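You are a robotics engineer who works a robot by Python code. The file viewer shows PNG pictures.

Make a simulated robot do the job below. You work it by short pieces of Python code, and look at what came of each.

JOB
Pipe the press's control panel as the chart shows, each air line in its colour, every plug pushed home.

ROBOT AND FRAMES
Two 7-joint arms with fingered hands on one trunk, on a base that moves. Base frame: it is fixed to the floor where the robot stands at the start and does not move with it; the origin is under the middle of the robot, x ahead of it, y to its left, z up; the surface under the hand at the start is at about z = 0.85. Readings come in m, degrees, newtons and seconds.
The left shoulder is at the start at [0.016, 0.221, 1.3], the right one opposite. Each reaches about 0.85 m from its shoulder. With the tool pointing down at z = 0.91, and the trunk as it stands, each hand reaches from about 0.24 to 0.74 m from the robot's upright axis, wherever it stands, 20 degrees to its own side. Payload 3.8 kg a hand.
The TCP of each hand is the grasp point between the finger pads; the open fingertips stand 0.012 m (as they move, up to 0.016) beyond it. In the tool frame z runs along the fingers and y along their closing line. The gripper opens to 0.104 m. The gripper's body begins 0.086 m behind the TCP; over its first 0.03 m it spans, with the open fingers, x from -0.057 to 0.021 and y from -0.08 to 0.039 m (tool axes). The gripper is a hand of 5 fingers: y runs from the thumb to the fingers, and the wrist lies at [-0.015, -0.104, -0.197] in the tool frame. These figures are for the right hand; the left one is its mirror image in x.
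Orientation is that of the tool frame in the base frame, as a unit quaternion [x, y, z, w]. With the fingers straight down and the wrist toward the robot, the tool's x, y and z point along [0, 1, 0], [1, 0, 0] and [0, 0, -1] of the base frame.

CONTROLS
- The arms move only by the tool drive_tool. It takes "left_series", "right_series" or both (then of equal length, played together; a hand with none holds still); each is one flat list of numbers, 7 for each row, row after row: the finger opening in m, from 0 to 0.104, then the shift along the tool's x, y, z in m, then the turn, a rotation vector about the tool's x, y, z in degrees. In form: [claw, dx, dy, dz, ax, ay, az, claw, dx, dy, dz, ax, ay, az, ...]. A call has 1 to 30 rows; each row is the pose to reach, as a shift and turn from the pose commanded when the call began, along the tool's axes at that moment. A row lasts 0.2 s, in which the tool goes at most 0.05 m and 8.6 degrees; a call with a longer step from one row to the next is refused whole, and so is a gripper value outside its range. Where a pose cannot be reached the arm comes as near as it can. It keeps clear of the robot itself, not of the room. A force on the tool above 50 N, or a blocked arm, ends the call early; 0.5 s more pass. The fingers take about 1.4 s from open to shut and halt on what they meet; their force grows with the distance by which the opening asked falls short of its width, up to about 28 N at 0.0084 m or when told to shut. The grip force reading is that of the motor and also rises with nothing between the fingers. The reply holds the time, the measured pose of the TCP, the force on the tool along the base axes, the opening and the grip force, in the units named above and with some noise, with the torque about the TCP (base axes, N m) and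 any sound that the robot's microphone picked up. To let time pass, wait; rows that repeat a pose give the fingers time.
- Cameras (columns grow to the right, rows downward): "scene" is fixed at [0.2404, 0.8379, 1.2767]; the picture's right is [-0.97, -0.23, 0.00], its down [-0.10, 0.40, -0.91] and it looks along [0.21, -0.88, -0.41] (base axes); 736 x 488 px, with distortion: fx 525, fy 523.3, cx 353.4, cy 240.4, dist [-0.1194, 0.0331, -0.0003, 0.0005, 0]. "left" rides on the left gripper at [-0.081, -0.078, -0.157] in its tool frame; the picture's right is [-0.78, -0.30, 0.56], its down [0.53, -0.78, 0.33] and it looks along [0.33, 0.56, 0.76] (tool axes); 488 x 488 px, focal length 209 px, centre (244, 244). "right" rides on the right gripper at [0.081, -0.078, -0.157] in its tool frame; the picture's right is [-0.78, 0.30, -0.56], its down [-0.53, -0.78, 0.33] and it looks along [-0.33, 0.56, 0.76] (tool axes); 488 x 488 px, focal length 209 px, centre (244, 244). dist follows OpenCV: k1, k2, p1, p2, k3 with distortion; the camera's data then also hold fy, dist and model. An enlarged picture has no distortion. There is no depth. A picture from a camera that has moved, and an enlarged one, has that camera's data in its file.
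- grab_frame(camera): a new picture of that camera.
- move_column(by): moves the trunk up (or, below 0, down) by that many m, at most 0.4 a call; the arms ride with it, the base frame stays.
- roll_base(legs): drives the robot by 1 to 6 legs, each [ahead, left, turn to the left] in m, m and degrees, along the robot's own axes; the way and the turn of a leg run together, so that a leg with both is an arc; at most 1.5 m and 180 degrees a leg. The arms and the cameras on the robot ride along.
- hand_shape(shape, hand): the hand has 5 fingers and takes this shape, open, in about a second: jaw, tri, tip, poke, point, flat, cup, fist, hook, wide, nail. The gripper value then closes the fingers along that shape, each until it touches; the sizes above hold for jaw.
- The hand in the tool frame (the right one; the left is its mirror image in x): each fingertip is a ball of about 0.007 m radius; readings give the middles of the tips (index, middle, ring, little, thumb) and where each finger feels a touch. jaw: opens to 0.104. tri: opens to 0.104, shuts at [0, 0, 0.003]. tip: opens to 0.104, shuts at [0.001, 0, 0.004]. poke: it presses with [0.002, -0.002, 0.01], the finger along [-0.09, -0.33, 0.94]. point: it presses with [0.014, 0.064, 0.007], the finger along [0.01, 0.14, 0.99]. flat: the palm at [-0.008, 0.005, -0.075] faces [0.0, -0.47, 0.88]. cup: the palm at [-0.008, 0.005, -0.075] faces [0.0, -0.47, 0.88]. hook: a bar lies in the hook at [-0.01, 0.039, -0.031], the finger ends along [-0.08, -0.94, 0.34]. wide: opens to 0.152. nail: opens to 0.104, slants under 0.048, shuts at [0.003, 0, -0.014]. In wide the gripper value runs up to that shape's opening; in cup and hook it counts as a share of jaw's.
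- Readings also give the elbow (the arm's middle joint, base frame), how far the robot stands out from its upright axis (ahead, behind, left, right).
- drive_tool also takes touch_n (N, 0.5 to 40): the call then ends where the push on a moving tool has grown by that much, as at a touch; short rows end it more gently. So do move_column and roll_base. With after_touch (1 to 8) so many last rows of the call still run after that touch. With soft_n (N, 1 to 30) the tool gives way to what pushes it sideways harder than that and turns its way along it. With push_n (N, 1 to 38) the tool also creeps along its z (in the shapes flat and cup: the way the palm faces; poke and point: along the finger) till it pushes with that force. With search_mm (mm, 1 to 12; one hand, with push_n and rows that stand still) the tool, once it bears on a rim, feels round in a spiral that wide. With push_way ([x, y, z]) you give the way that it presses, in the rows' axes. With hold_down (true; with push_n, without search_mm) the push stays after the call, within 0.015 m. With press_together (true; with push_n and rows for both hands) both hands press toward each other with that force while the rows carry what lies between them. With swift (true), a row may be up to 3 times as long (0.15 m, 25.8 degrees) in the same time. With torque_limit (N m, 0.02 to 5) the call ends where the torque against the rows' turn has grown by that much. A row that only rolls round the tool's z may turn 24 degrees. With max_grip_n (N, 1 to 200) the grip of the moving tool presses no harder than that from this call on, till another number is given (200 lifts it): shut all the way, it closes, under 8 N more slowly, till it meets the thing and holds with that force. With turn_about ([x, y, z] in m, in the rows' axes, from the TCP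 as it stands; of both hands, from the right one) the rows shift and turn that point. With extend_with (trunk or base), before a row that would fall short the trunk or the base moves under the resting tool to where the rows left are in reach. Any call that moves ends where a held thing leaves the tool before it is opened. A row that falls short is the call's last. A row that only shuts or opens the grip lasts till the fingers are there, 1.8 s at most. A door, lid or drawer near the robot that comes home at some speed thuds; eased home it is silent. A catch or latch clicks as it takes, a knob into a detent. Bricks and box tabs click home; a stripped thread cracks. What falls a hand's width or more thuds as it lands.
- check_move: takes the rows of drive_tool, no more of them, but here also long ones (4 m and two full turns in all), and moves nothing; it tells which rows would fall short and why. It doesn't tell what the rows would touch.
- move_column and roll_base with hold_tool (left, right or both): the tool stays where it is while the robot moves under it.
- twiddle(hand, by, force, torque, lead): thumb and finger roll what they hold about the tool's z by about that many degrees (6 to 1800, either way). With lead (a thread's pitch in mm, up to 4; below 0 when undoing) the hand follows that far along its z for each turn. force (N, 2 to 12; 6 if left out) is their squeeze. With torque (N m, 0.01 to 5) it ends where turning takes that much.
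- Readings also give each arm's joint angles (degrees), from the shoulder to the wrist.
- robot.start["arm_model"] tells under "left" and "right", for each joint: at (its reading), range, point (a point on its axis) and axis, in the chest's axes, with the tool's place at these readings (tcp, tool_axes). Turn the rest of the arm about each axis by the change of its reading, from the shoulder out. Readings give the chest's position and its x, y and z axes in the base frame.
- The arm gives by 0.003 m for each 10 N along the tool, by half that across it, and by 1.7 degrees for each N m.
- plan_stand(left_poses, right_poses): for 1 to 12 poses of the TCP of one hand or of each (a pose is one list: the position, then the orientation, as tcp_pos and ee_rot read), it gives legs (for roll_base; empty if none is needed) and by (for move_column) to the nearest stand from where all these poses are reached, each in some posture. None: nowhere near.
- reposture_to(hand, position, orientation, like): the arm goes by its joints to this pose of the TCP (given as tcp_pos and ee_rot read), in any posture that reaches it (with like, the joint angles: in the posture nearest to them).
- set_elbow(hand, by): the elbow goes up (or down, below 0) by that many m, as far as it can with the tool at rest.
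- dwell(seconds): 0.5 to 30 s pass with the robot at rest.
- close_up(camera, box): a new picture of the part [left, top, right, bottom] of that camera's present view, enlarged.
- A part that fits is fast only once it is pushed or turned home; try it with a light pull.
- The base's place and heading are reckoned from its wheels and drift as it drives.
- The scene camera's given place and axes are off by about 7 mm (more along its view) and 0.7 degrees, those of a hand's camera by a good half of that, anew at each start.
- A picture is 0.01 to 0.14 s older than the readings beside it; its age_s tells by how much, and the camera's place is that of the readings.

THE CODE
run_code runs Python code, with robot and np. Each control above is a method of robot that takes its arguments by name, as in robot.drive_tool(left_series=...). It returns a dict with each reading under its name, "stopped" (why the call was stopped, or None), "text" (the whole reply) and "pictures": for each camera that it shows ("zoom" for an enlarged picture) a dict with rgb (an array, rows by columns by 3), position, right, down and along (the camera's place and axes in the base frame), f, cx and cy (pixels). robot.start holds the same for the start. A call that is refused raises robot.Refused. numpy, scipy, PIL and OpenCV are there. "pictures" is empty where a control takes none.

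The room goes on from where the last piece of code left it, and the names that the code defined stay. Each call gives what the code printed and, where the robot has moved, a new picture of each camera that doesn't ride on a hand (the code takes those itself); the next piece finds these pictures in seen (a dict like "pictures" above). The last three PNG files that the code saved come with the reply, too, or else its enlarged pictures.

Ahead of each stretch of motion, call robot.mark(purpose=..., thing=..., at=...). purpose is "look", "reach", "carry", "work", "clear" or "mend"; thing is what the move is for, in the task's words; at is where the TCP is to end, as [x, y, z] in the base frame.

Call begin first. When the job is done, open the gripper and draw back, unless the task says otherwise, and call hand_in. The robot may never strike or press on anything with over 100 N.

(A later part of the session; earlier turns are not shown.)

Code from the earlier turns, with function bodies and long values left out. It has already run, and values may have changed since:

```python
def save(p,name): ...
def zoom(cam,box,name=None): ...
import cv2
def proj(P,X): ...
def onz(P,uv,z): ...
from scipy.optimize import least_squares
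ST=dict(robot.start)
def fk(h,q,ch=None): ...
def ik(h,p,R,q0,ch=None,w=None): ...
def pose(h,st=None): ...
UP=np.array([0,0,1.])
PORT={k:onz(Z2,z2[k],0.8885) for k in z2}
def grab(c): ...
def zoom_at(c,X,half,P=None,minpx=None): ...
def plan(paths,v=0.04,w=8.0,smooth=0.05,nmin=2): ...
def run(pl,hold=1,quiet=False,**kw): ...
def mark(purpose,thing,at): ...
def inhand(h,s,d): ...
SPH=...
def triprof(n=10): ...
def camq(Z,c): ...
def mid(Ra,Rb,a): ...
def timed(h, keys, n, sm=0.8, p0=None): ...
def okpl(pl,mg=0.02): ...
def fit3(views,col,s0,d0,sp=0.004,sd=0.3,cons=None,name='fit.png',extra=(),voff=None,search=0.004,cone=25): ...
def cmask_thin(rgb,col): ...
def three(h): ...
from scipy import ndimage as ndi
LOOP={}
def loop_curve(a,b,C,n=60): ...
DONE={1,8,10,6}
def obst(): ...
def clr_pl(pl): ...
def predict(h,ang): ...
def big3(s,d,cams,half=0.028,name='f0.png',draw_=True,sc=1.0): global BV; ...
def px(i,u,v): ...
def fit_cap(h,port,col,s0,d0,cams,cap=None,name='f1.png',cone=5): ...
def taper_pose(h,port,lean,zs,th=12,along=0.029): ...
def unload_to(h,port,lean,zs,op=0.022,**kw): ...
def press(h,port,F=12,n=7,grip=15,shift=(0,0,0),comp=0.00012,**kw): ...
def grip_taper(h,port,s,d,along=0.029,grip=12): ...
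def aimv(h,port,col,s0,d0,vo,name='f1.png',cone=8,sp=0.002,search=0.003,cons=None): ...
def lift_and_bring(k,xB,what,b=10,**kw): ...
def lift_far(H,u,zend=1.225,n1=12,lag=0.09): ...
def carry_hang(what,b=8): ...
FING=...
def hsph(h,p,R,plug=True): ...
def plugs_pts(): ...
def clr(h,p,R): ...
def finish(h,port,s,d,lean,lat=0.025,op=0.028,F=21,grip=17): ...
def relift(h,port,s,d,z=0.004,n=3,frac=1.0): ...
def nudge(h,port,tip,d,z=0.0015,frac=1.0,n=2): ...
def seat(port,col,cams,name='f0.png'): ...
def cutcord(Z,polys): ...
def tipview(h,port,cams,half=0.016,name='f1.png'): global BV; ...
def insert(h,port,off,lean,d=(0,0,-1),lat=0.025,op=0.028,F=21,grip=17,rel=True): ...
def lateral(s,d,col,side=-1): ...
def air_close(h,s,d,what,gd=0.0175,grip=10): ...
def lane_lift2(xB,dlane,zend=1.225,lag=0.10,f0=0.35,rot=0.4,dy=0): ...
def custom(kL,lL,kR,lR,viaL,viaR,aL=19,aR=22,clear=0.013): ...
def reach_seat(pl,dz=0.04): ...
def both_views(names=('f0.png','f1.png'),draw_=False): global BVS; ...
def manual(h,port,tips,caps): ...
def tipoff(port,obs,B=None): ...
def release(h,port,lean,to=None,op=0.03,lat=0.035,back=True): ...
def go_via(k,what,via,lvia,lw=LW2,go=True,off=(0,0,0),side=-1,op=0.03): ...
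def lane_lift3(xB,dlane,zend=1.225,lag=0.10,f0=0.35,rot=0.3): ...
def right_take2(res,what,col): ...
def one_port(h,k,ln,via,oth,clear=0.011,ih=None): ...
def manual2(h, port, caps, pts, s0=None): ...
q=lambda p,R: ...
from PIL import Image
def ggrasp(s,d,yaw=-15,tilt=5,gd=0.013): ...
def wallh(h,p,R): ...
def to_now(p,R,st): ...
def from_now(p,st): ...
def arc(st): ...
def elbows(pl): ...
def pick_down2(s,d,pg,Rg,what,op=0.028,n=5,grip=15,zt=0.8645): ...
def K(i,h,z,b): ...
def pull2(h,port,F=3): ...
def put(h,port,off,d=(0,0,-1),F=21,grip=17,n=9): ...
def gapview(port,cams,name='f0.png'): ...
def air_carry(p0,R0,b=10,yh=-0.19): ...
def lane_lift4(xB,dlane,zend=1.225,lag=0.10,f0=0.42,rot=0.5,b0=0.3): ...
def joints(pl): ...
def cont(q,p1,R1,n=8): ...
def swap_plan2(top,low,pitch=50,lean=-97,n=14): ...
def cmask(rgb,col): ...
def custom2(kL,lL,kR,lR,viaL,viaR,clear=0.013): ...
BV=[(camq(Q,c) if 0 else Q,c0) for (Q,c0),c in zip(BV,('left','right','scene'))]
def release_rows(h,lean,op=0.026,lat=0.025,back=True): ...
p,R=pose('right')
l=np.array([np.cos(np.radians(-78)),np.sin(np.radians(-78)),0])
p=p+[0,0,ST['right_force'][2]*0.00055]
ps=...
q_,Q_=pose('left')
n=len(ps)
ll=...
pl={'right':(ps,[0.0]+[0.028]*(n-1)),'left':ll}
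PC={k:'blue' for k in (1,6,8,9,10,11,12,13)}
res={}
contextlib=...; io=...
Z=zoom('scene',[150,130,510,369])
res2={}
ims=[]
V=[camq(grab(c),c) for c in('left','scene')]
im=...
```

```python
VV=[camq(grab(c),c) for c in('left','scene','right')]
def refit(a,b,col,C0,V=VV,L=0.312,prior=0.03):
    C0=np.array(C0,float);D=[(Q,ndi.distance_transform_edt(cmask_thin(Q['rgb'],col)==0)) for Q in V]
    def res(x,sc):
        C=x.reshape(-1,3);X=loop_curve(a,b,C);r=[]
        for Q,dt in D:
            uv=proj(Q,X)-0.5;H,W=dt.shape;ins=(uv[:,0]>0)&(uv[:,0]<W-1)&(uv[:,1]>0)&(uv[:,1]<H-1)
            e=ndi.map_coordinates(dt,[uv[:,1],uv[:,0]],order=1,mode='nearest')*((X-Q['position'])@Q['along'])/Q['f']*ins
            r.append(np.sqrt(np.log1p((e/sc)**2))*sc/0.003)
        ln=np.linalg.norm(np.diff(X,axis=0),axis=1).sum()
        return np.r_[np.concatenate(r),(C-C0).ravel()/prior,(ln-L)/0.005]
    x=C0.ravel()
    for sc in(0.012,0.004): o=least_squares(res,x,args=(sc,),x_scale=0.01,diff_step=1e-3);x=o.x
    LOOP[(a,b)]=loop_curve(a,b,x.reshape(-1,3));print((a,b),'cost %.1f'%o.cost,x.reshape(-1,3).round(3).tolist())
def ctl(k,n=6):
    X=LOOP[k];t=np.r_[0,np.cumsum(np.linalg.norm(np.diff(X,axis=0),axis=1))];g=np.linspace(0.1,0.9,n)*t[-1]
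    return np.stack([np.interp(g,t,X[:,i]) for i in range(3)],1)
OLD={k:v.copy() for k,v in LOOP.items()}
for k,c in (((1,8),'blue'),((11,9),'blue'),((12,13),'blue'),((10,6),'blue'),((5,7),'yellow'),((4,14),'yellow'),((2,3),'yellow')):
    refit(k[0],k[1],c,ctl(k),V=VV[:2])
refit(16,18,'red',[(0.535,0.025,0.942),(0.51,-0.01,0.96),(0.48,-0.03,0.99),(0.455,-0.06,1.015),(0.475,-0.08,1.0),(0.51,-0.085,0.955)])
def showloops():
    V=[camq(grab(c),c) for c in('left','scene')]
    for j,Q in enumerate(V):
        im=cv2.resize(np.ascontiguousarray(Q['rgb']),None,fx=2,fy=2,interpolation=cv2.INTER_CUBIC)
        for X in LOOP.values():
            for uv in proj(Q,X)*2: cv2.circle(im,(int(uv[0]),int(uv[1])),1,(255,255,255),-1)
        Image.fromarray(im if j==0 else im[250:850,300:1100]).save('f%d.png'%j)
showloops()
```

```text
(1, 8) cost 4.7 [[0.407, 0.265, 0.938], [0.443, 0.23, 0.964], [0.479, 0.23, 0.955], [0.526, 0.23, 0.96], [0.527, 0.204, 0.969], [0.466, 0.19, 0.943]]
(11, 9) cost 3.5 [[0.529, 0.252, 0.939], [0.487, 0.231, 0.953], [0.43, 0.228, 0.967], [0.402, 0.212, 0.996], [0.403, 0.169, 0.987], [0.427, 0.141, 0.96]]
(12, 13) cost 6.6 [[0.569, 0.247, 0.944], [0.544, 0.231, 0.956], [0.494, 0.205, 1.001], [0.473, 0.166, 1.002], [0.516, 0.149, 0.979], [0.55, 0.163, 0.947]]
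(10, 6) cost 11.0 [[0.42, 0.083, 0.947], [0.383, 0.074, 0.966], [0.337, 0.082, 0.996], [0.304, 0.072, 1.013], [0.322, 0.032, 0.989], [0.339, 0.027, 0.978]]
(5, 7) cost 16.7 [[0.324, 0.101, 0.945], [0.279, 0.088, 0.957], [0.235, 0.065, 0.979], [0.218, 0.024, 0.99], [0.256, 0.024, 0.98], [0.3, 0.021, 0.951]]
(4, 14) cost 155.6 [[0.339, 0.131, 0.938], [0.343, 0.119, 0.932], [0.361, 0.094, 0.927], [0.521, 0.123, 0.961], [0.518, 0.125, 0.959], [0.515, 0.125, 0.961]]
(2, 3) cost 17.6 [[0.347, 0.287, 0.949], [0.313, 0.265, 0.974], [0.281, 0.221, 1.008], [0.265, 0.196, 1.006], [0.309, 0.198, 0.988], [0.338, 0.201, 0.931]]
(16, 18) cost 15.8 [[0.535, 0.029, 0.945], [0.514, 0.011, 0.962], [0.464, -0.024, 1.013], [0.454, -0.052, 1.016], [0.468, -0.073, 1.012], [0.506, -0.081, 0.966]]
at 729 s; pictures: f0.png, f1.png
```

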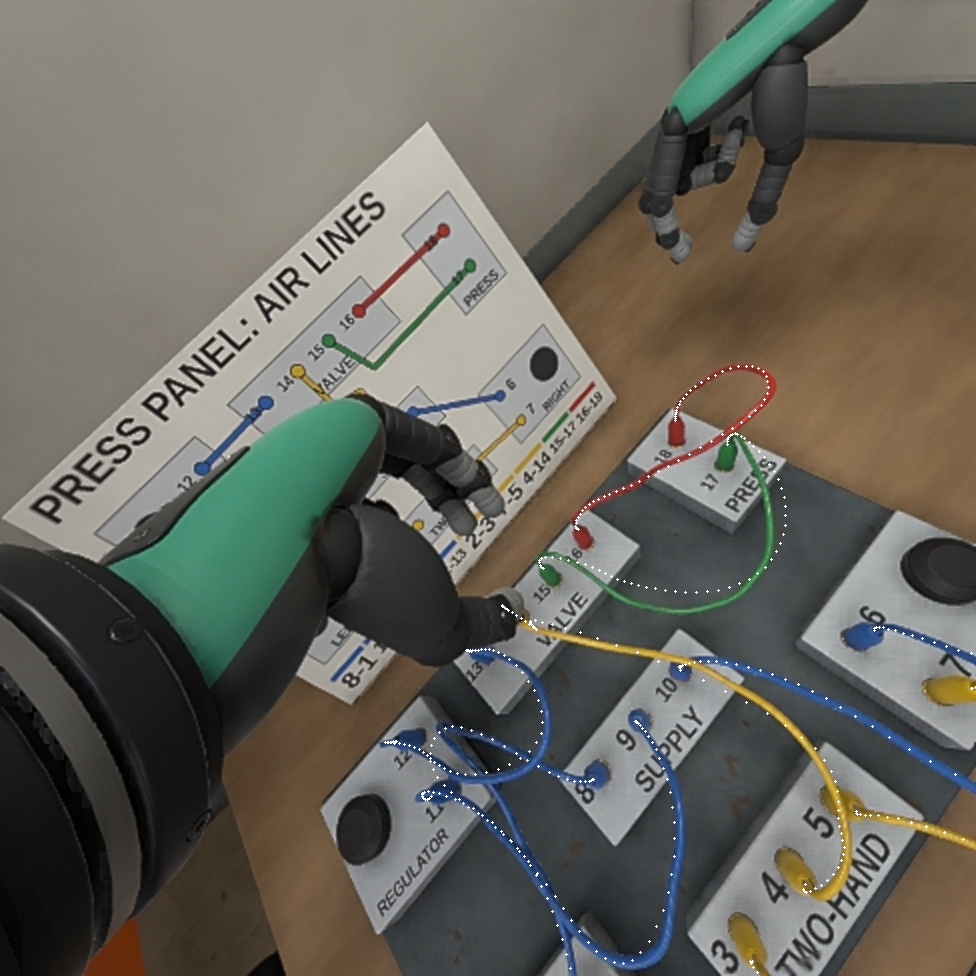

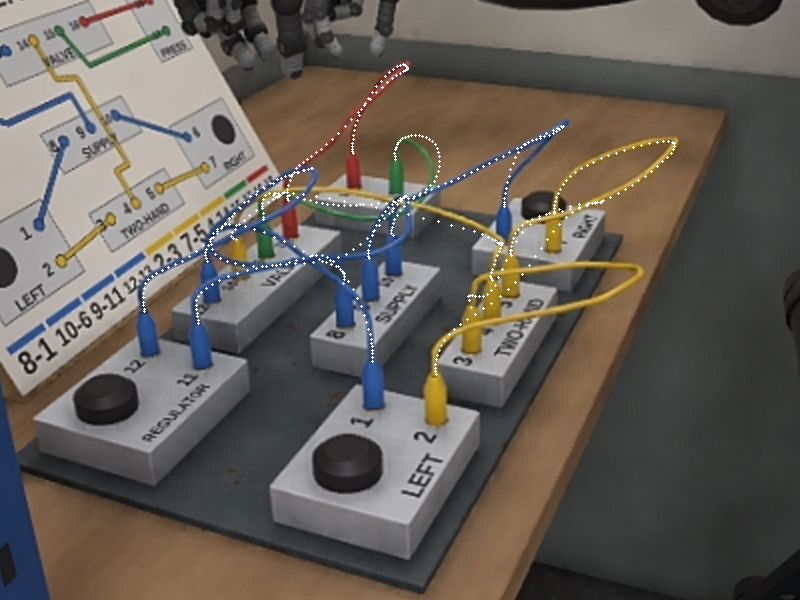

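```python
refit(4,14,'yellow',[(0.338,0.135,0.94),(0.365,0.10,0.945),(0.41,0.095,0.955),(0.46,0.105,0.96),(0.51,0.122,0.957),(0.545,0.125,0.943)],V=VV[:2],L=0.3,prior=0.01)
BTN=np.array([[0.39,0.355,0.888,0.024],[0.32,-0.05,0.888,0.024],[0.575,0.33,0.888,0.024]])
def clr2(h,p,R,own,opn=0.006):
    F=FING.copy();F[:8,1]+=opn*np.array([1,1,1,1,.7,.7,.3,.3]);F[8:11,1]-=opn*np.array([1,1,.7])
    S=np.vstack([SPH[[0,1,2,3,5,8,9]],F]).copy()
    if h=='left': S[:,0]*=-1
    C=S[:,:3]@R.T+p;r=S[:,3];O=obst();D=np.linalg.norm(C[:,None]-O[None],axis=2)-r[:,None]-0.0025
    P=np.vstack([[np.r_[PORT[k]+[0,0,z],0.0065] for k in PORT if k!=own for z in (0.006,0.016,0.027)],BTN]);D2=np.linalg.norm(C[:,None]-P[None,:,:3],axis=2)-r[:,None]-P[None,:,3]
    k=np.unravel_index(D.argmin(),D.shape)
    return float(D.min()),float(D2.min()),int(k[0]),O[k[1]].round(3).tolist()
for port in (8,1,7):
    out=[]
    for h in ('left','right'):
        for ln in range(-180,180,10):
            for th in (5,14,25):
                p,R,_=taper_pose(h,port,ln,PORT[port][2]+0.001,th=th,along=0.027);c=clr2(h,p,R,port);c2=clr2(h,p-UP*0.005,R,port,0)
                if min(c[1],c2[1])>0.003: out.append((round(min(c[0],c2[0]),3),round(c[1],3),h,ln,th,c[2],c[3]))
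    out.sort(reverse=True);print('port',port);n=0
    for o in out:
        p,R,_=taper_pose(o[2],port,o[3],PORT[port][2]+0.001,th=o[4],along=0.027)
        qq,e=ik(o[2],p,R,np.array(ST[o[2]+'_joint angles']))
        if e<1:
            print('  ',o,qq.round(0),fk(o[2],qq)[2][3].round(2));n+=1
            if n>7: break
```

```text
(4, 14) cost 185.9 [[0.335, 0.139, 0.926], [0.341, 0.115, 0.925], [0.39, 0.089, 0.939], [0.517, 0.124, 0.961], [0.516, 0.124, 0.961], [0.526, 0.126, 0.949]]
port 8
   (-0.01, 0.028, 'left', 90, 5, 19, [0.461, 0.228, 0.957]) [ 53.  44. -84. 112.  21. -67.  82.] [0.21 0.51 1.17]
   (-0.011, 0.025, 'left', 80, 5, 3, [0.485, 0.197, 1.005]) [ 53.  46. -83. 111.  25. -59.  71.] [0.2  0.52 1.18]
   (-0.013, 0.022, 'left', 70, 5, 3, [0.485, 0.197, 1.005]) [ 54.  48. -83. 110.  31. -52.  59.] [0.2  0.53 1.19]
   (-0.014, 0.028, 'left', 100, 5, 3, [0.457, 0.227, 0.962]) [ 54.  41. -85. 111.  20. -75.  92.] [0.22 0.5  1.17]
   (-0.014, 0.025, 'right', -80, 25, 4, [0.416, 0.15, 0.973]) [ 12.   3. -34.  98.  13. -61.  33.] [ 0.09 -0.11  1.03]
   (-0.014, 0.022, 'right', -110, 5, 3, [0.478, 0.159, 0.998]) [ 17. -10. -45.  88. -27. -86.  64.] [ 0.11 -0.04  1.04]
   (-0.014, 0.021, 'right', -70, 25, 3, [0.494, 0.151, 0.99]) [ 18.   8. -37.  94.  26. -60.  24.] [ 0.12 -0.14  1.04]
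   (-0.014, 0.021, 'right', -90, 25, 4, [0.413, 0.153, 0.977]) [ 10.   2. -37.  99.   2. -62.  46.] [ 0.08 -0.11  1.03]
port 1
   (0.007, 0.026, 'left', 150, 5, 15, [0.399, 0.281, 0.919]) [  55.   44.  -89.  116.   27. -104.  136.] [0.21 0.51 1.18]
   (0.007, 0.025, 'left', 170, 5, 15, [0.399, 0.281, 0.919]) [  59.   38.  -90.  108.   40. -111.  154.] [0.24 0.48 1.18]
   (0.007, 0.025, 'left', 160, 5, 15, [0.399, 0.281, 0.919]) [  58.   41.  -90.  112.   34. -108.  145.] [0.23 0.5  1.18]
   (0.007, 0.024, 'left', 140, 5, 15, [0.399, 0.281, 0.919]) [ 53.  48. -88. 119.  23. -98. 127.] [0.2  0.52 1.18]
   (0.007, 0.02, 'left', 130, 5, 15, [0.399, 0.281, 0.919]) [ 51.  52. -86. 122.  19. -92. 118.] [0.18 0.54 1.18]
   (0.007, 0.018, 'left', 130, 14, 15, [0.399, 0.281, 0.919]) [ 45.  57. -83. 125.  12. -84. 123.] [0.16 0.56 1.18]
   (0.007, 0.016, 'left', 120, 5, 15, [0.399, 0.281, 0.919]) [ 50.  56. -86. 124.  17. -84. 109.] [0.17 0.55 1.19]
   (0.007, 0.014, 'left', 120, 14, 17, [0.352, 0.289, 0.941]) [ 45.  61. -83. 126.  12. -74. 115.] [0.14 0.57 1.19]
port 7
   (-0.002, 0.008, 'right', -100, 25, 11, [0.352, 0.018, 0.942]) [-30.  16. -18. 135.   1. -57.  42.] [-0.11 -0.18  1.05]
   (-0.003, 0.015, 'left', -50, 25, 4, [0.345, 0.025, 0.968]) [ 66.  -4. -94.  53. 112. -90. -76.] [0.28 0.28 1.19]
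   (-0.004, 0.02, 'left', -40, 25, 2, [0.342, 0.026, 0.973]) [ 66.   2. -94.  60. 114. -83. -68.] [0.28 0.31 1.19]
   (-0.004, 0.007, 'right', -110, 25, 4, [0.263, 0.024, 0.977]) [-33.  10. -20. 135. -13. -57.  51.] [-0.13 -0.15  1.06]
   (-0.004, 0.005, 'right', -90, 25, 11, [0.352, 0.018, 0.942]) [-28.  16. -14. 134.  14. -58.  27.] [-0.1  -0.19  1.05]
   (-0.005, 0.011, 'left', -60, 25, 17, [0.35, 0.02, 0.949]) [ 67.  -9. -97.  47. 112. -95. -85.] [0.28 0.25 1.19]
   (-0.005, 0.006, 'right', -120, 5, 4, [0.269, 0.024, 0.975]) [-16.  10. -38. 129. -34. -89.  63.] [-0.05 -0.15  1.03]
   (-0.005, 0.005, 'right', -90, 14, 13, [0.347, 0.023, 0.962]) [-23.  20. -23. 135.  -1. -66.  36.] [-0.08 -0.2   1.05]
at 729 s; pictures: none, as the robot has not moved
```

```python
LOOP[(4,14)]=loop_curve(4,14,np.array([(0.338,0.135,0.935),(0.365,0.10,0.94),(0.41,0.092,0.95),(0.46,0.105,0.958),(0.51,0.122,0.958),(0.545,0.125,0.943)]))
def detail(h,p,R,opn=0.006):
    F=FING.copy();F[:8,1]+=opn*np.array([1,1,1,1,.7,.7,.3,.3]);F[8:11,1]-=opn*np.array([1,1,.7])
    S=np.vstack([SPH[[0,1,2,3,5,8,9]],F]).copy()
    if h=='left': S[:,0]*=-1
    C=S[:,:3]@R.T+p;r=S[:,3];o={}
    for k,X in LOOP.items():
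        D=np.linalg.norm(C[:,None]-X[None],axis=2)-r[:,None]-0.0025;m=D.min(1)
        if m.min()<0.002: o[k]={int(i):int(round(m[i]*1e3)) for i in np.flatnonzero(m<0.002)}
    return o
for ln in (30,45,60,75,90):
    for th in (3,12):
        p,R,_=taper_pose('left',8,ln,PORT[8][2]+0.001,th=th,along=0.027)
        tipsd=[]
        for dz in np.arange(0.1,-0.001,-0.005):
            for k,v in detail('left',p+UP*dz,R).items():
                for i in (7,8,15):
                    if i in v and v[i]<0: tipsd.append((k,i))
        print(ln,th,detail('left',p,R),'tips cross',sorted(set(tipsd)),'plugs %.3f'%clr2('left',p,R,8)[1])
```

```text
30 3 {(1, 8): {3: -3, 18: 0, 19: -9}, (11, 9): {4: -4}, (12, 13): {2: -21, 3: -16}} tips cross [((12, 13), 8)] plugs 0.010
30 12 {(1, 8): {3: -12, 4: -1, 18: 1, 19: -3}, (11, 9): {4: -2}, (12, 13): {2: -25, 3: -9}} tips cross [] plugs 0.011
45 3 {(1, 8): {3: -7, 18: -8, 19: -1}, (11, 9): {4: -5}, (12, 13): {2: -14, 3: -14}} tips cross [((12, 13), 8)] plugs 0.015
45 12 {(1, 8): {2: 0, 3: -16, 18: -4}, (11, 9): {4: -7}, (12, 13): {2: -16, 3: -10}} tips cross [((12, 13), 8)] plugs 0.015
60 3 {(1, 8): {3: -9, 18: -5}, (11, 9): {4: -2}, (12, 13): {2: -8, 3: -14}} tips cross [((1, 8), 8), ((12, 13), 8)] plugs 0.019
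60 12 {(1, 8): {2: -2, 3: -14, 14: -2, 18: 1, 19: 2, 20: 1, 21: 1}, (11, 9): {3: 0, 4: -8, 19: 1}, (12, 13): {2: -7, 3: -11}} tips cross [((1, 8), 8), ((12, 13), 8)] plugs 0.019
75 3 {(1, 8): {3: -7, 12: 1, 14: -1, 19: -4}, (11, 9): {1: 0, 2: 0, 4: -2, 19: -3}, (12, 13): {2: -3, 3: -13}} tips cross [((1, 8), 8)] plugs 0.023
75 12 {(1, 8): {2: -3, 3: -9, 14: -5, 19: -6, 20: -2, 21: -2}, (11, 9): {1: 2, 2: -3, 3: -7, 4: -3, 19: -6, 20: 2, 21: 2}, (12, 13): {2: 2, 3: -9}} tips cross [((1, 8), 8)] plugs 0.023
90 3 {(1, 8): {3: -5, 12: 0, 14: 0, 19: -8}, (11, 9): {1: -1, 2: -4, 3: -2, 4: -6, 19: -8}, (12, 13): {2: 1, 3: -10}} tips cross [((1, 8), 8), ((12, 13), 7)] plugs 0.028
90 12 {(1, 8): {2: -2, 3: -15, 19: -1, 20: 0, 21: -4}, (11, 9): {1: -3, 2: -11, 3: -12, 4: -2, 19: -3, 20: 0, 21: -2}, (12, 13): {3: -4}} tips cross [((1, 8), 8), ((12, 13), 7)] plugs 0.027
at 729 s; pictures: none, as the robot has not moved
```

```python
BL=np.array([0.0015,0.0013,0])
p8,R8,_=taper_pose('left',8,50,PORT[8][2]+0.001,th=5,along=0.027);p8=p8-BL;l0=pose('left')
pl=plan({'left':[(0.45,np.r_[p8[:2]+[-0.004,0.0],1.055],R8,0.02),(0.8,np.r_[p8[:2]+[-0.008,0.002],0.985],R8,0.02),(1,np.r_[p8[:2]+[-0.004,0.001],0.945],R8,0.021)]},v=0.025,smooth=0.05)
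for p,R in pl['left'][0]: print(p.round(3),detail('left',p,R,0.005))
if okpl(pl) and reach_seat(pl,0.04):
    mark('mend','plug in port 8 (press it flush)',p8);r=run(pl,hold=0)
    V=[(zoom_at(c,PORT[8]+[0,0,0.02],0.035),c) for c in ('left','scene')]
    s,d=fit3(V,'blue',PORT[8]+[0,0,0.001]-BL,[0,0,-1.],sp=0.002,sd=0.03,search=0.004,cone=3,name='f1.png',voff={'left':0,'scene':0.002},cons=lambda s,d:[(s[2]-PORT[8][2]-0.001)/0.0007])
```

```text
[0.509 0.119 1.068] {}
[0.493 0.134 1.064] {}
[0.475 0.151 1.061] {}
[0.457 0.168 1.058] {}
[0.442 0.181 1.045] {}
[0.44  0.182 1.021] {}
[0.439 0.183 0.996] {(12, 13): {10: -2}}
[0.44  0.183 0.971] {(12, 13): {3: -5, 12: -5, 18: -5}}
[0.441 0.182 0.954] {(12, 13): {3: -22, 13: 1, 14: -6, 19: 0}}
[0.442 0.182 0.945] {(1, 8): {8: -1}, (12, 13): {3: -31, 13: 1, 14: 0}}
gap (0.273, 0, 8, 8) steps {'left': (np.float64(0.025), np.float64(2.4))}
10 rows: every row is in reach
7 rows: every row is in reach
t 731.3 stopped: None
  left [0.4432, 0.184, 0.9456] F [0.6, 0.6, 0.2] T [0.02, -0.02, 0.0] open 0.0194 0.0 q [64.0, 52.6, -88.1, 110.5, 54.4, -42.0, 29.7] elb [0.2046, 0.542, 1.2227]
  right [0.5436, -0.1959, 0.9982] F [0.4, 0.0, -1.0] T [-0.03, 0.0, 0.02] open 0.0272 0.2 q [27.2, 24.9, 3.8, 83.2, 49.5, -82.3, -16.9] elb [0.1525, -0.2394, 1.0876]
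  extra {"left joints allow a turn about the tool's z of": [180.0, -150.0]}
plug [0.4472 0.1808 0.8856] [-0.007 -0.015 -1.   ] [('lb', 41), ('lp', 1), ('sb', 61), ('sp', 0)] offs [ 0.   0.  -1.5  0. ]
at 731 s; pictures: scene, f1.png
```

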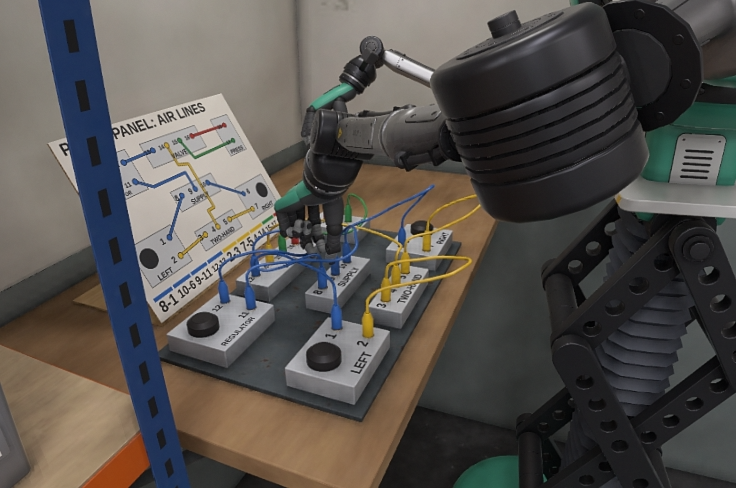

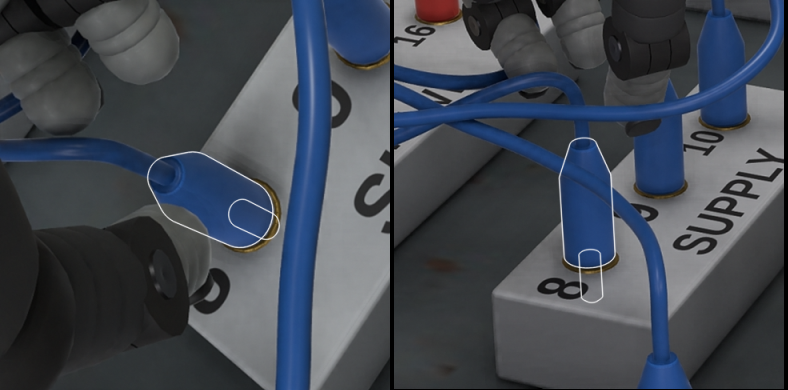

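```python
def down_to(h,port,s,d,col,along=0.027,n=5,op=0.021,cams=None):
    p,R=pose(h);pg=s-d*(along-0.003)-R@np.array([0,0.0005,0.003]);u=triprof(n)
    ps=[(np.r_[(p+(pg-p)*min(1,a*1.5))[:2],p[2]+(pg[2]-p[2])*a],R) for a in u]
    mark('mend','plug in port %d (press it flush)'%port,pg);r=run({h:(ps,[op]*n)},hold=0,touch_n=4,quiet=True);print(r['stopped'],r[h+'_tcp_pos'],r[h+'_force'],r.get(h+'_touch'))
    V=[(zoom_at(c,s-d*0.016,0.03),c) for c in (cams or (h,'scene'))]
    return fit3(V,col,s,d,sp=0.002,sd=0.03,search=0.003,cone=3,name='f1.png',voff={h:0,'scene':0.002},cons=lambda s_,d_:[(s_[2]-s[2])/0.0007])
s,d=down_to('left',8,s,d,'blue');inhand('left',s-d*0.024,d)
```

```text
None [0.4471, 0.1794, 0.9131] [-0.5, -0.1, -0.1] None
plug [0.4456 0.1803 0.8857] [-0.037  0.004 -0.999] [('lb', 27), ('sb', 49), ('sp', 0)] offs [ 0.  -0.  -2.8  0.3]
in hand left [ 0.0005 -0.001   0.0034] [ 0.064 -0.034  0.997] angle 3.7
at 733 s; pictures: scene, f1.png
```

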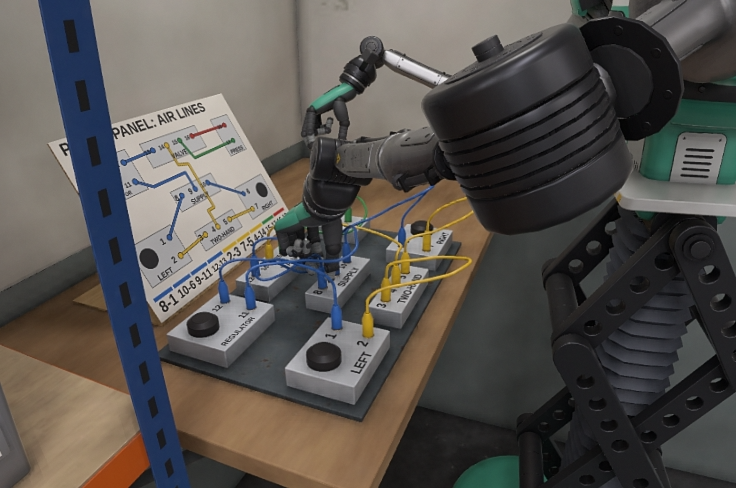

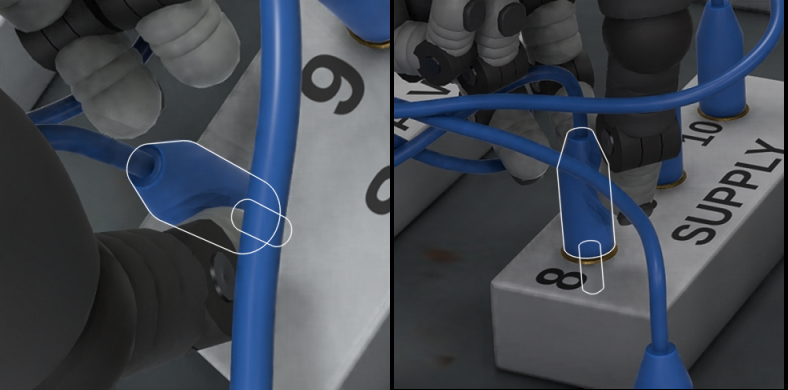

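```python
r=grip_taper('left',8,s+[0.0005,0,0],d,along=0.027,grip=11)
if three('left'):
    r=press('left',8,F=19,n=7,grip=17,comp=0.0001);print(r.get('heard'))
gapview(8,['scene','left'])
```

```text
shift mm [-0.3  1.3 -0.4]
t 734.8 stopped: None
  left [0.4468, 0.1805, 0.9125] F [-0.3, -1.0, 0.8] T [-0.06, 0.0, -0.02] open 0.0053 7.8 q [61.6, 49.9, -89.9, 105.7, 51.6, -38.3, 29.9] elb [0.2082, 0.5328, 1.2085]
  right [0.5433, -0.1983, 0.9969] F [0.1, 0.2, 0.9] T [0.0, 0.01, 0.0] open 0.0272 0.2 q [27.1, 24.9, 3.7, 83.1, 49.5, -82.1, -17.0] elb [0.1562, -0.2401, 1.0916]
  extra {'left_mean force': [0.18, -0.44, 0.16], 'left_touch': [[-0.0046, 0.0013, 0.003], [0.0059, 0.0035, 0.0032], None, None, [0.0012, -0.0083, 0.0017]], 'right_mean force': [0.18, 0.11, -0.04], "left joints allow a turn about the tool's z of": [170.0, -160.0], "right joints allow a turn about the tool's z of": [150.0, -60.0]}
t 736.3 stopped: None
  left [0.4443, 0.18, 0.9071] F [-5.5, 1.7, 19.5] T [0.02, -0.01, 0.04] open 0.0018 17.1 q [60.5, 49.7, -89.8, 105.1, 50.3, -37.2, 30.2] elb [0.2078, 0.5316, 1.2065]
  right [0.5406, -0.1965, 0.9984] F [0.0, -0.3, 0.6] T [-0.02, -0.04, 0.01] open 0.0272 0.0 q [27.1, 24.9, 3.7, 83.0, 49.4, -82.1, -17.0] elb [0.1562, -0.2401, 1.0916]
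  extra {'left_touch': [[-0.0025, 0.0002, 0.0037], [0.0078, 0.0058, 0.0036], None, None, [0.001, -0.0062, 0.0019]], "left joints allow a turn about the tool's z of": [10.0, -160.0]}
   above seat mm -4.5
None
at 736 s; pictures: scene, f0.png
```

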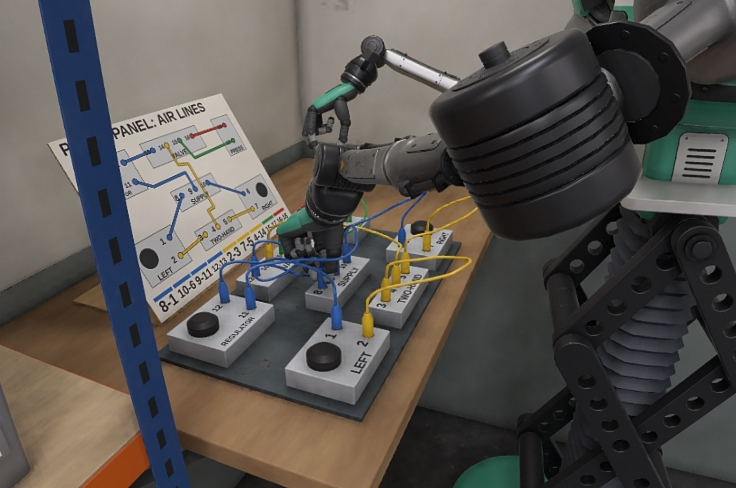

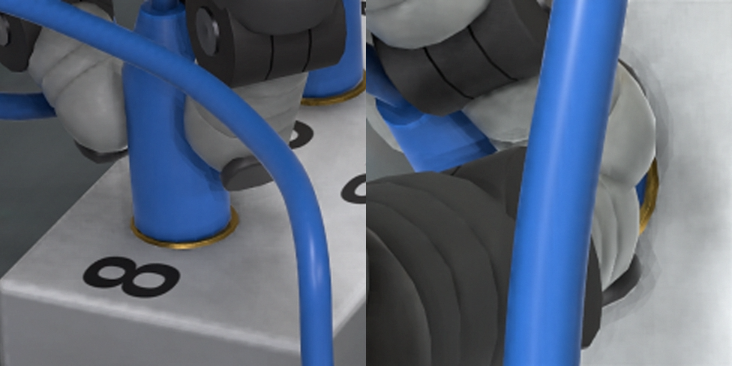

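```python
def lift_off(h,port,op=0.021,dx=(0,0),top=0.05):
    p,R=pose(h);F=np.array(ST[h+'_force']);p1=p+[0,0,F[2]*0.0005];dx=np.r_[dx,0]
    ps=[(p+(p1-p)*0.7,R),(p1,R),(p1,R)]
    mark('clear','plug in port %d'%port,p1+dx+[0,0,top]);r=run({h:(ps,[0.0,op,op])},hold=0,quiet=True)
    p,R=pose(h);n=int(np.ceil(top/0.005));ps=[(p+dx*min(1,2*(i+1)/n)+UP*top*(i+1)/n,R) for i in range(n)]
    r=run({h:(ps,[op]*n)},hold=0,quiet=True,touch_n=4);print(r['stopped'],r[h+'_tcp_pos'],r[h+'_force']);return r
def gaps(ks):
    ims=[];res={}
    for k in ks:
        Z=zoom_at('scene',PORT[k]+[0,0,0.012],0.026,minpx=10);Q=camq(Z,'scene')
        ppm=Q['f']/((PORT[k]-Q['position'])@Q['along']);u,v=proj(Q,PORT[k]+[0,0,0.004]);w=0.016*ppm
        M=np.array([[w/120,0,u-w],[0,w/120,v-w]]);im=cv2.warpAffine(Z['rgb'],M,(240,240),flags=cv2.INTER_LINEAR|cv2.WARP_INVERSE_MAP)
        im=np.clip(im.astype(float)*1.35,0,255).astype(np.uint8);cv2.putText(im,str(k),(5,22),0,0.7,(255,0,255),2);ims.append(im)
        with contextlib.redirect_stdout(io.StringIO()):
            s,d=fit3([(Z,'scene')],PC[k],PORT[k]+[0,0,0.0005],[0,0,-1.],sp=0.002,sd=0.04,search=0.002,cone=4,name=None,voff={'scene':0.0001},cons=lambda s,d:(s-PORT[k])[:2]/0.0003)
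        res[k]=float(round((s[2]-PORT[k][2])*1e3,1))
    print(res);ims+=[np.zeros_like(ims[0])]*((-len(ims))%6 if len(ims)>6 else 0)
    Image.fromarray(np.vstack([np.hstack(ims[i:i+6]) for i in range(0,len(ims),6)])).save('f0.png')
r=lift_off('left',8,dx=(-0.003,0.001),top=0.035)
gaps([8,9,1,2,11,12])
Z=zoom('scene',[200,180,400,313]);save(Z,'f1.png')
```

```text
None [0.4417, 0.1815, 0.9416] [0.1, 0.0, -0.5]
{8: 0.4, 9: 0.5, 1: 0.9, 2: -0.6, 11: 0.6, 12: 0.4}
at 739 s; pictures: scene, f0.png, f1.png
```

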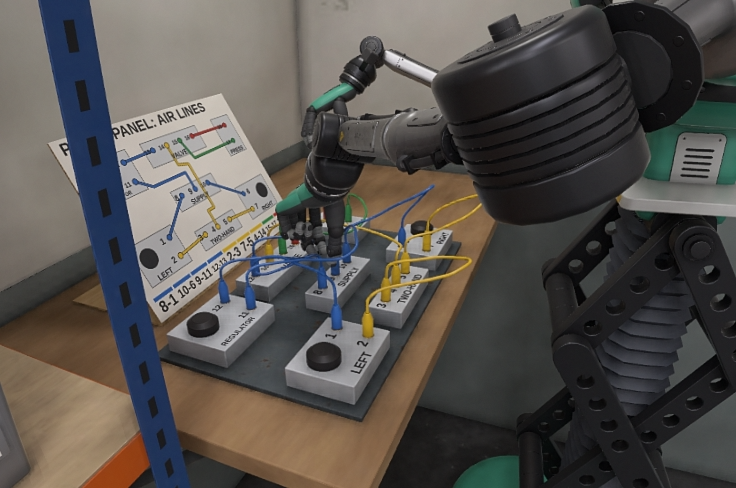

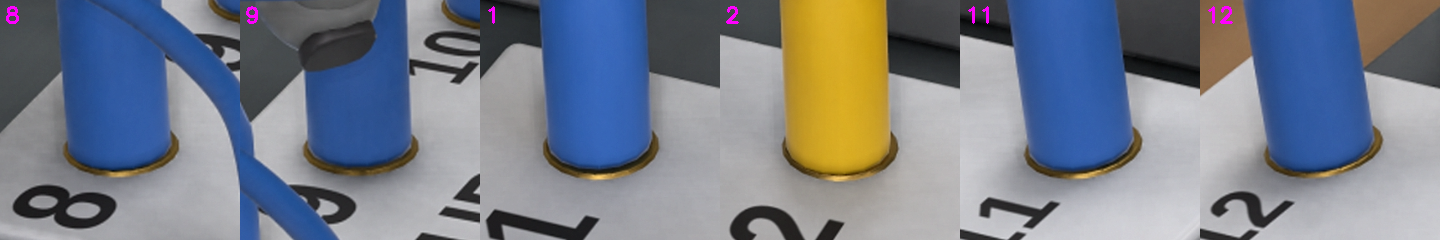

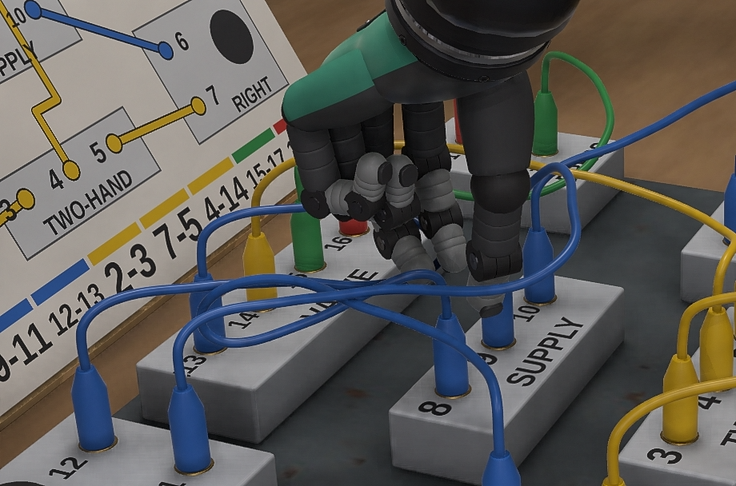

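```python
BR=np.array([0.0013,-0.001,0])
for ln,th in ((-100,25),(-90,22),(-80,22),(-70,20),(-60,18)):
    p,R,_=taper_pose('right',7,ln,PORT[7][2]+0.001,th=th,along=0.027);print(ln,th,detail('right',p,R,0.005),'plugs %.3f'%clr2('right',p,R,7,0.005)[1],'%.3f'%clr2('right',p-UP*0.008,R,7,0)[1])
p1,R1,_=taper_pose('left',1,112,PORT[1][2]+0.001,th=10,along=0.027);p1=p1-BL;l0=pose('left');r0=pose('right')
p7,R7,_=taper_pose('right',7,-85,PORT[7][2]+0.001,th=22,along=0.027);p7=p7-BR
pl=plan({'left':[(0.3,l0[0]+[-0.003,0.002,0.09],l0[1],0.02),(0.68,np.r_[p1[:2]+[0,0.004],1.035],mid(l0[1],R1,0.95),0.022),(1,np.r_[p1[:2]+[0,0.004],0.945],R1,0.022)],
         'right':[(0.45,np.array([0.39,-0.16,0.995]),mid(r0[1],R7,0.7),0.022),(0.75,p7+[-0.002,-0.075,0.05],R7,0.02),(1,p7+[-0.002,-0.026,0.022],R7,0.02)]},v=0.028,smooth=0.05)
for (p,R),(q_,Q_) in zip(pl['left'][0],pl['right'][0]): print(p.round(3),detail('left',p,R,0.005),q_.round(3),detail('right',q_,Q_,0.005),'%.3f'%clr2('right',q_,Q_,0,0.005)[1])
print(okpl(pl),reach_seat(pl,0.035))
```

```text
-100 25 {(10, 6): {11: -1}} plugs 0.009 0.011
-90 22 {(10, 6): {11: -3, 13: 1}} plugs 0.006 0.009
-80 22 {(10, 6): {11: 0, 12: 0, 13: -5}} plugs 0.004 0.005
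-70 20 {(10, 6): {3: -5, 12: -6, 13: -8}} plugs 0.003 0.002
-60 18 {(10, 6): {3: -13, 12: -5, 13: -2, 14: -4}} plugs 0.005 0.003
[0.441 0.182 0.952] {(12, 13): {3: -24, 13: 1, 14: -5, 19: 0}} [ 0.531 -0.194  0.997] {} 0.117
[0.441 0.182 0.974] {(12, 13): {3: -3, 12: -7, 18: -4}} [ 0.506 -0.188  0.997] {} 0.110
[0.44  0.183 0.997] {(12, 13): {10: -4}} [ 0.48  -0.182  0.997] {} 0.108
[0.438 0.185 1.019] {} [ 0.453 -0.175  0.996] {} 0.106
[0.434 0.195 1.03 ] {} [ 0.428 -0.169  0.996] {} 0.106
[0.428 0.209 1.032] {} [ 0.409 -0.164  0.995] {} 0.109
[0.423 0.222 1.033] {} [ 0.393 -0.156  0.993] {} 0.111
[0.417 0.235 1.033] {} [ 0.378 -0.142  0.99 ] {} 0.111
[0.412 0.248 1.034] {} [ 0.364 -0.125  0.985] {} 0.093
[0.406 0.261 1.034] {} [ 0.349 -0.107  0.979] {} 0.076
[0.401 0.274 1.032] {} [ 0.334 -0.087  0.973] {} 0.060
[0.398 0.282 1.023] {} [ 0.318 -0.066  0.967] {} 0.044
[0.397 0.284 1.001] {} [ 0.308 -0.043  0.957] {} 0.031
[0.397 0.284 0.974] {} [ 0.307 -0.023  0.946] {} 0.024
[0.397 0.284 0.955] {} [ 0.307 -0.009  0.939] {} 0.021
[0.397 0.284 0.945] {} [ 0.307 -0.003  0.935] {} 0.014
gap (0.171, 15, 8, 8) steps {'left': (np.float64(0.027), np.float64(7.8)), 'right': (np.float64(0.027), np.float64(1.7))}
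16 rows: every row is in reach
10 rows: every row is in reach
True True
at 739 s; pictures: scene
```

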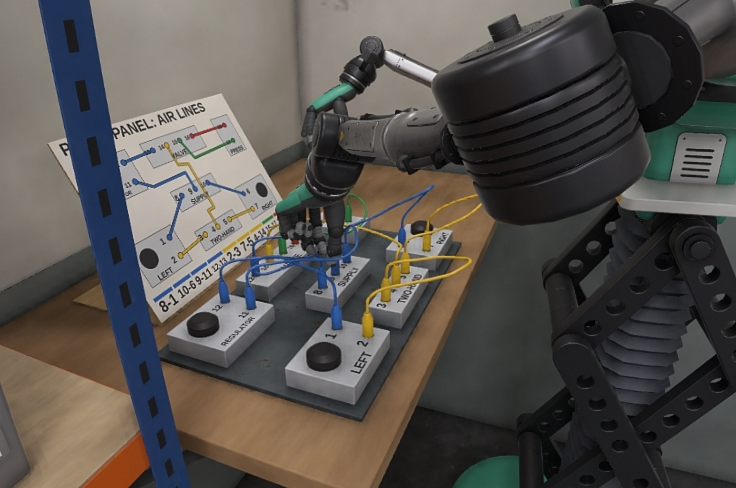

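```python
p,R=pose('left');n=10
mark('clear','plug in port 8',p+[0,0,0.05]);r=run({'left':([(p+np.array([-0.002,0.001,0.05])*(i+1)/n,R) for i in range(n)],[0.021]*n)},hold=0,quiet=True,touch_n=3.5);print(r['stopped'],r['left_force'],r.get('left_touch'))
if not r['stopped'] and not r.get('left_touch'):
    l0=pose('left');r0=pose('right')
    p7,R7,_=taper_pose('right',7,-92,PORT[7][2]+0.001,th=23,along=0.027);p7=p7-BR
    pl=plan({'left':[(0.2,np.r_[l0[0][:2]+[-0.001,0.002],1.032],l0[1],0.02),(0.66,np.r_[p1[:2]+[0,0.004],1.035],mid(l0[1],R1,0.95),0.022),(1,np.r_[p1[:2]+[0,0.004],0.945],R1,0.022)],
             'right':[(0.45,np.array([0.39,-0.16,0.995]),mid(r0[1],R7,0.7),0.022),(0.75,p7+[-0.003,-0.075,0.05],R7,0.02),(1,p7+[-0.003,-0.026,0.022],R7,0.02)]},v=0.03,smooth=0.05)
    if okpl(pl) and reach_seat(pl,0.035):
        mark('mend','plugs in ports 1 and 7 (press them flush)',p1);r=run(pl,hold=0)
        V=[(zoom_at(c,PORT[1]+[0,0,0.02],0.035),c) for c in ('left','scene')]
        s1,d1=fit3(V,'blue',PORT[1]+[0,0,0.001]-BL,[0,0,-1.],sp=0.002,sd=0.03,search=0.004,cone=3,name='f1.png',voff={'left':0,'scene':0.002},cons=lambda s,d:[(s[2]-PORT[1][2]-0.001)/0.0007])
        V=[(zoom_at(c,PORT[7]+[0,0,0.02],0.035),c) for c in ('right','scene')]
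        s7,d7=fit3(V,'yellow',PORT[7]+[0,0,0.001]-BR,[0,0,-1.],sp=0.002,sd=0.03,search=0.004,cone=3,name='f2.png',voff={'right':0,'scene':0.002},cons=lambda s,d:[(s[2]-PORT[7][2]-0.001)/0.0007])
```

```text
None [0.7, -1.0, -0.9] None
gap (0.165, 14, 8, 8) steps {'left': (np.float64(0.029), np.float64(7.7)), 'right': (np.float64(0.029), np.float64(2.7))}
15 rows: every row is in reach
9 rows: every row is in reach
t 745.4 stopped: None
  left [0.395, 0.2862, 0.9429] F [-0.3, 0.1, -0.7] T [-0.01, 0.04, 0.01] open 0.0213 0.1 q [54.7, 65.0, -88.0, 130.3, 18.5, -73.2, 105.6] elb [0.1489, 0.58, 1.2234]
  right [0.3047, -0.0033, 0.931] F [-0.7, 0.3, -0.2] T [0.01, 0.01, -0.02] open 0.0205 0.0 q [-31.8, 13.3, -9.1, 138.6, 13.9, -61.8, 24.0] elb [-0.1181, -0.1718, 1.0579]
  extra {"left joints allow a turn about the tool's z of": [60.0, -90.0], "right joints allow a turn about the tool's z of": [30.0, -240.0]}
plug [0.3985 0.2826 0.8858] [-0.009  0.001 -1.   ] [('lb', 37), ('sb', 73), ('sp', 0)] offs [-0.   0.  -0.4 -0.5]
plug [0.3101 0.0278 0.8866] [-0.042  0.024 -0.999] [('ru', 9), ('su', 29)] offs [-0.  -0.   0.6 -5. ]
at 745 s; pictures: scene, f1.png, f2.png
```

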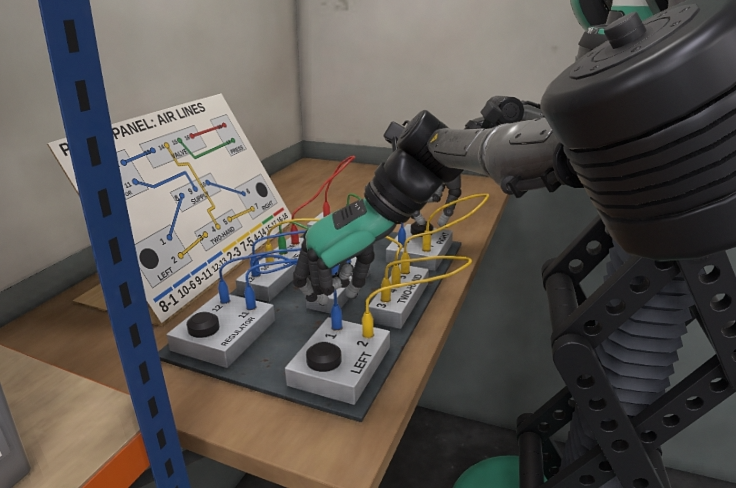

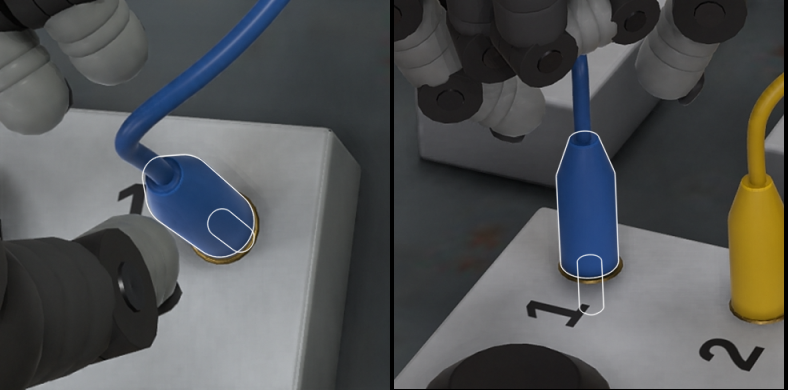

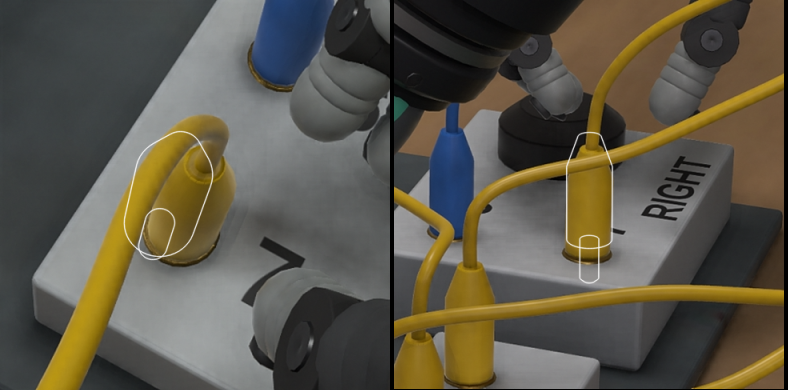

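```python
Q=camq(V[0][0],'right');cap=onz(Q,np.array([203,165])/0.8,PORT[7][2]+0.034);print(cap,cap-PORT[7])
d7=np.array([0,0,-1.]);s7=cap+d7*0.033
def down_rows(h,s,d,along=0.027,n=6,op=0.021,lead=1.5):
    p,R=pose(h);pg=s-d*(along-0.003)-R@np.array([0,0.0005,0.003])
    return [(np.r_[(p+(pg-p)*min(1,a*lead))[:2],p[2]+(pg[2]-p[2])*a],R) for a in triprof(n)],[op]*n
pl={'left':down_rows('left',s1,d1),'right':down_rows('right',s7,d7,op=0.02,lead=1.1)}
print(clr2('right',*pl['right'][0][-1],7,0.005),clr2('left',*pl['left'][0][-1],1,0.005))
if np.linalg.norm((cap-PORT[7])[:2])<0.005 and okpl(pl):
    mark('mend','plugs in ports 1 and 7 (press them flush)',pl['left'][0][-1][0]);r=run(pl,hold=0,touch_n=4)
    V1=[(zoom_at(c,s1-d1*0.016,0.03),c) for c in ('left','scene')]
    s1,d1=fit3(V1,'blue',s1,d1,sp=0.002,sd=0.03,search=0.003,cone=3,name='f1.png',voff={'left':0,'scene':0.002},cons=lambda s_,d_:[(s_[2]-0.8858)/0.0007]);inhand('left',s1-d1*0.024,d1)
    big3(s7-d7*0.006,d7,['right','scene'],draw_=False,name='f2.png');print(proj(BV[0][0],cap))
```

```text
[0.311  0.0226 0.9188] [0.0002 0.0001 0.034 ]
(-0.00347461216948389, 0.006254957352228286, 11, [0.352, 0.018, 0.942]) (0.00507693314269546, 0.010377277390875225, 17, [0.352, 0.289, 0.941])
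gap (0.141, 4, 8, 8) steps {'left': (np.float64(0.009), np.float64(0.0)), 'right': (np.float64(0.009), np.float64(0.0))}
6 rows: every row is in reach
t 747.5 stopped: None
  left [0.3998, 0.2826, 0.9139] F [0.6, 0.0, -0.1] T [-0.04, -0.02, -0.02] open 0.0206 0.0 q [52.1, 61.7, -89.2, 125.4, 14.9, -71.1, 107.1] elb [0.156, 0.571, 1.2103]
  right [0.3119, 0.0222, 0.9146] F [-1.5, -1.1, 1.4] T [0.0, -0.08, -0.09] open 0.0202 0.0 q [-29.0, 13.8, -15.1, 134.3, 8.4, -59.2, 28.7] elb [-0.1056, -0.1726, 1.0506]
  extra {'right_touch': [None, [-0.0058, 0.0371, -0.0016], None, None, None], "left joints allow a turn about the tool's z of": [60.0, -90.0], "right joints allow a turn about the tool's z of": [20.0, -240.0]}
plug [0.3977 0.2829 0.8856] [-0.018  0.02  -1.   ] [('lb', 29), ('sb', 61), ('sp', 0)] offs [-0.   0.  -1.2 -0.9]
in hand left [ 0.0012 -0.0017  0.0041] [ 0.194 -0.013  0.981] angle 11.2
[270.1098 199.919 ]
at 747 s; pictures: scene, f1.png, f2.png
```

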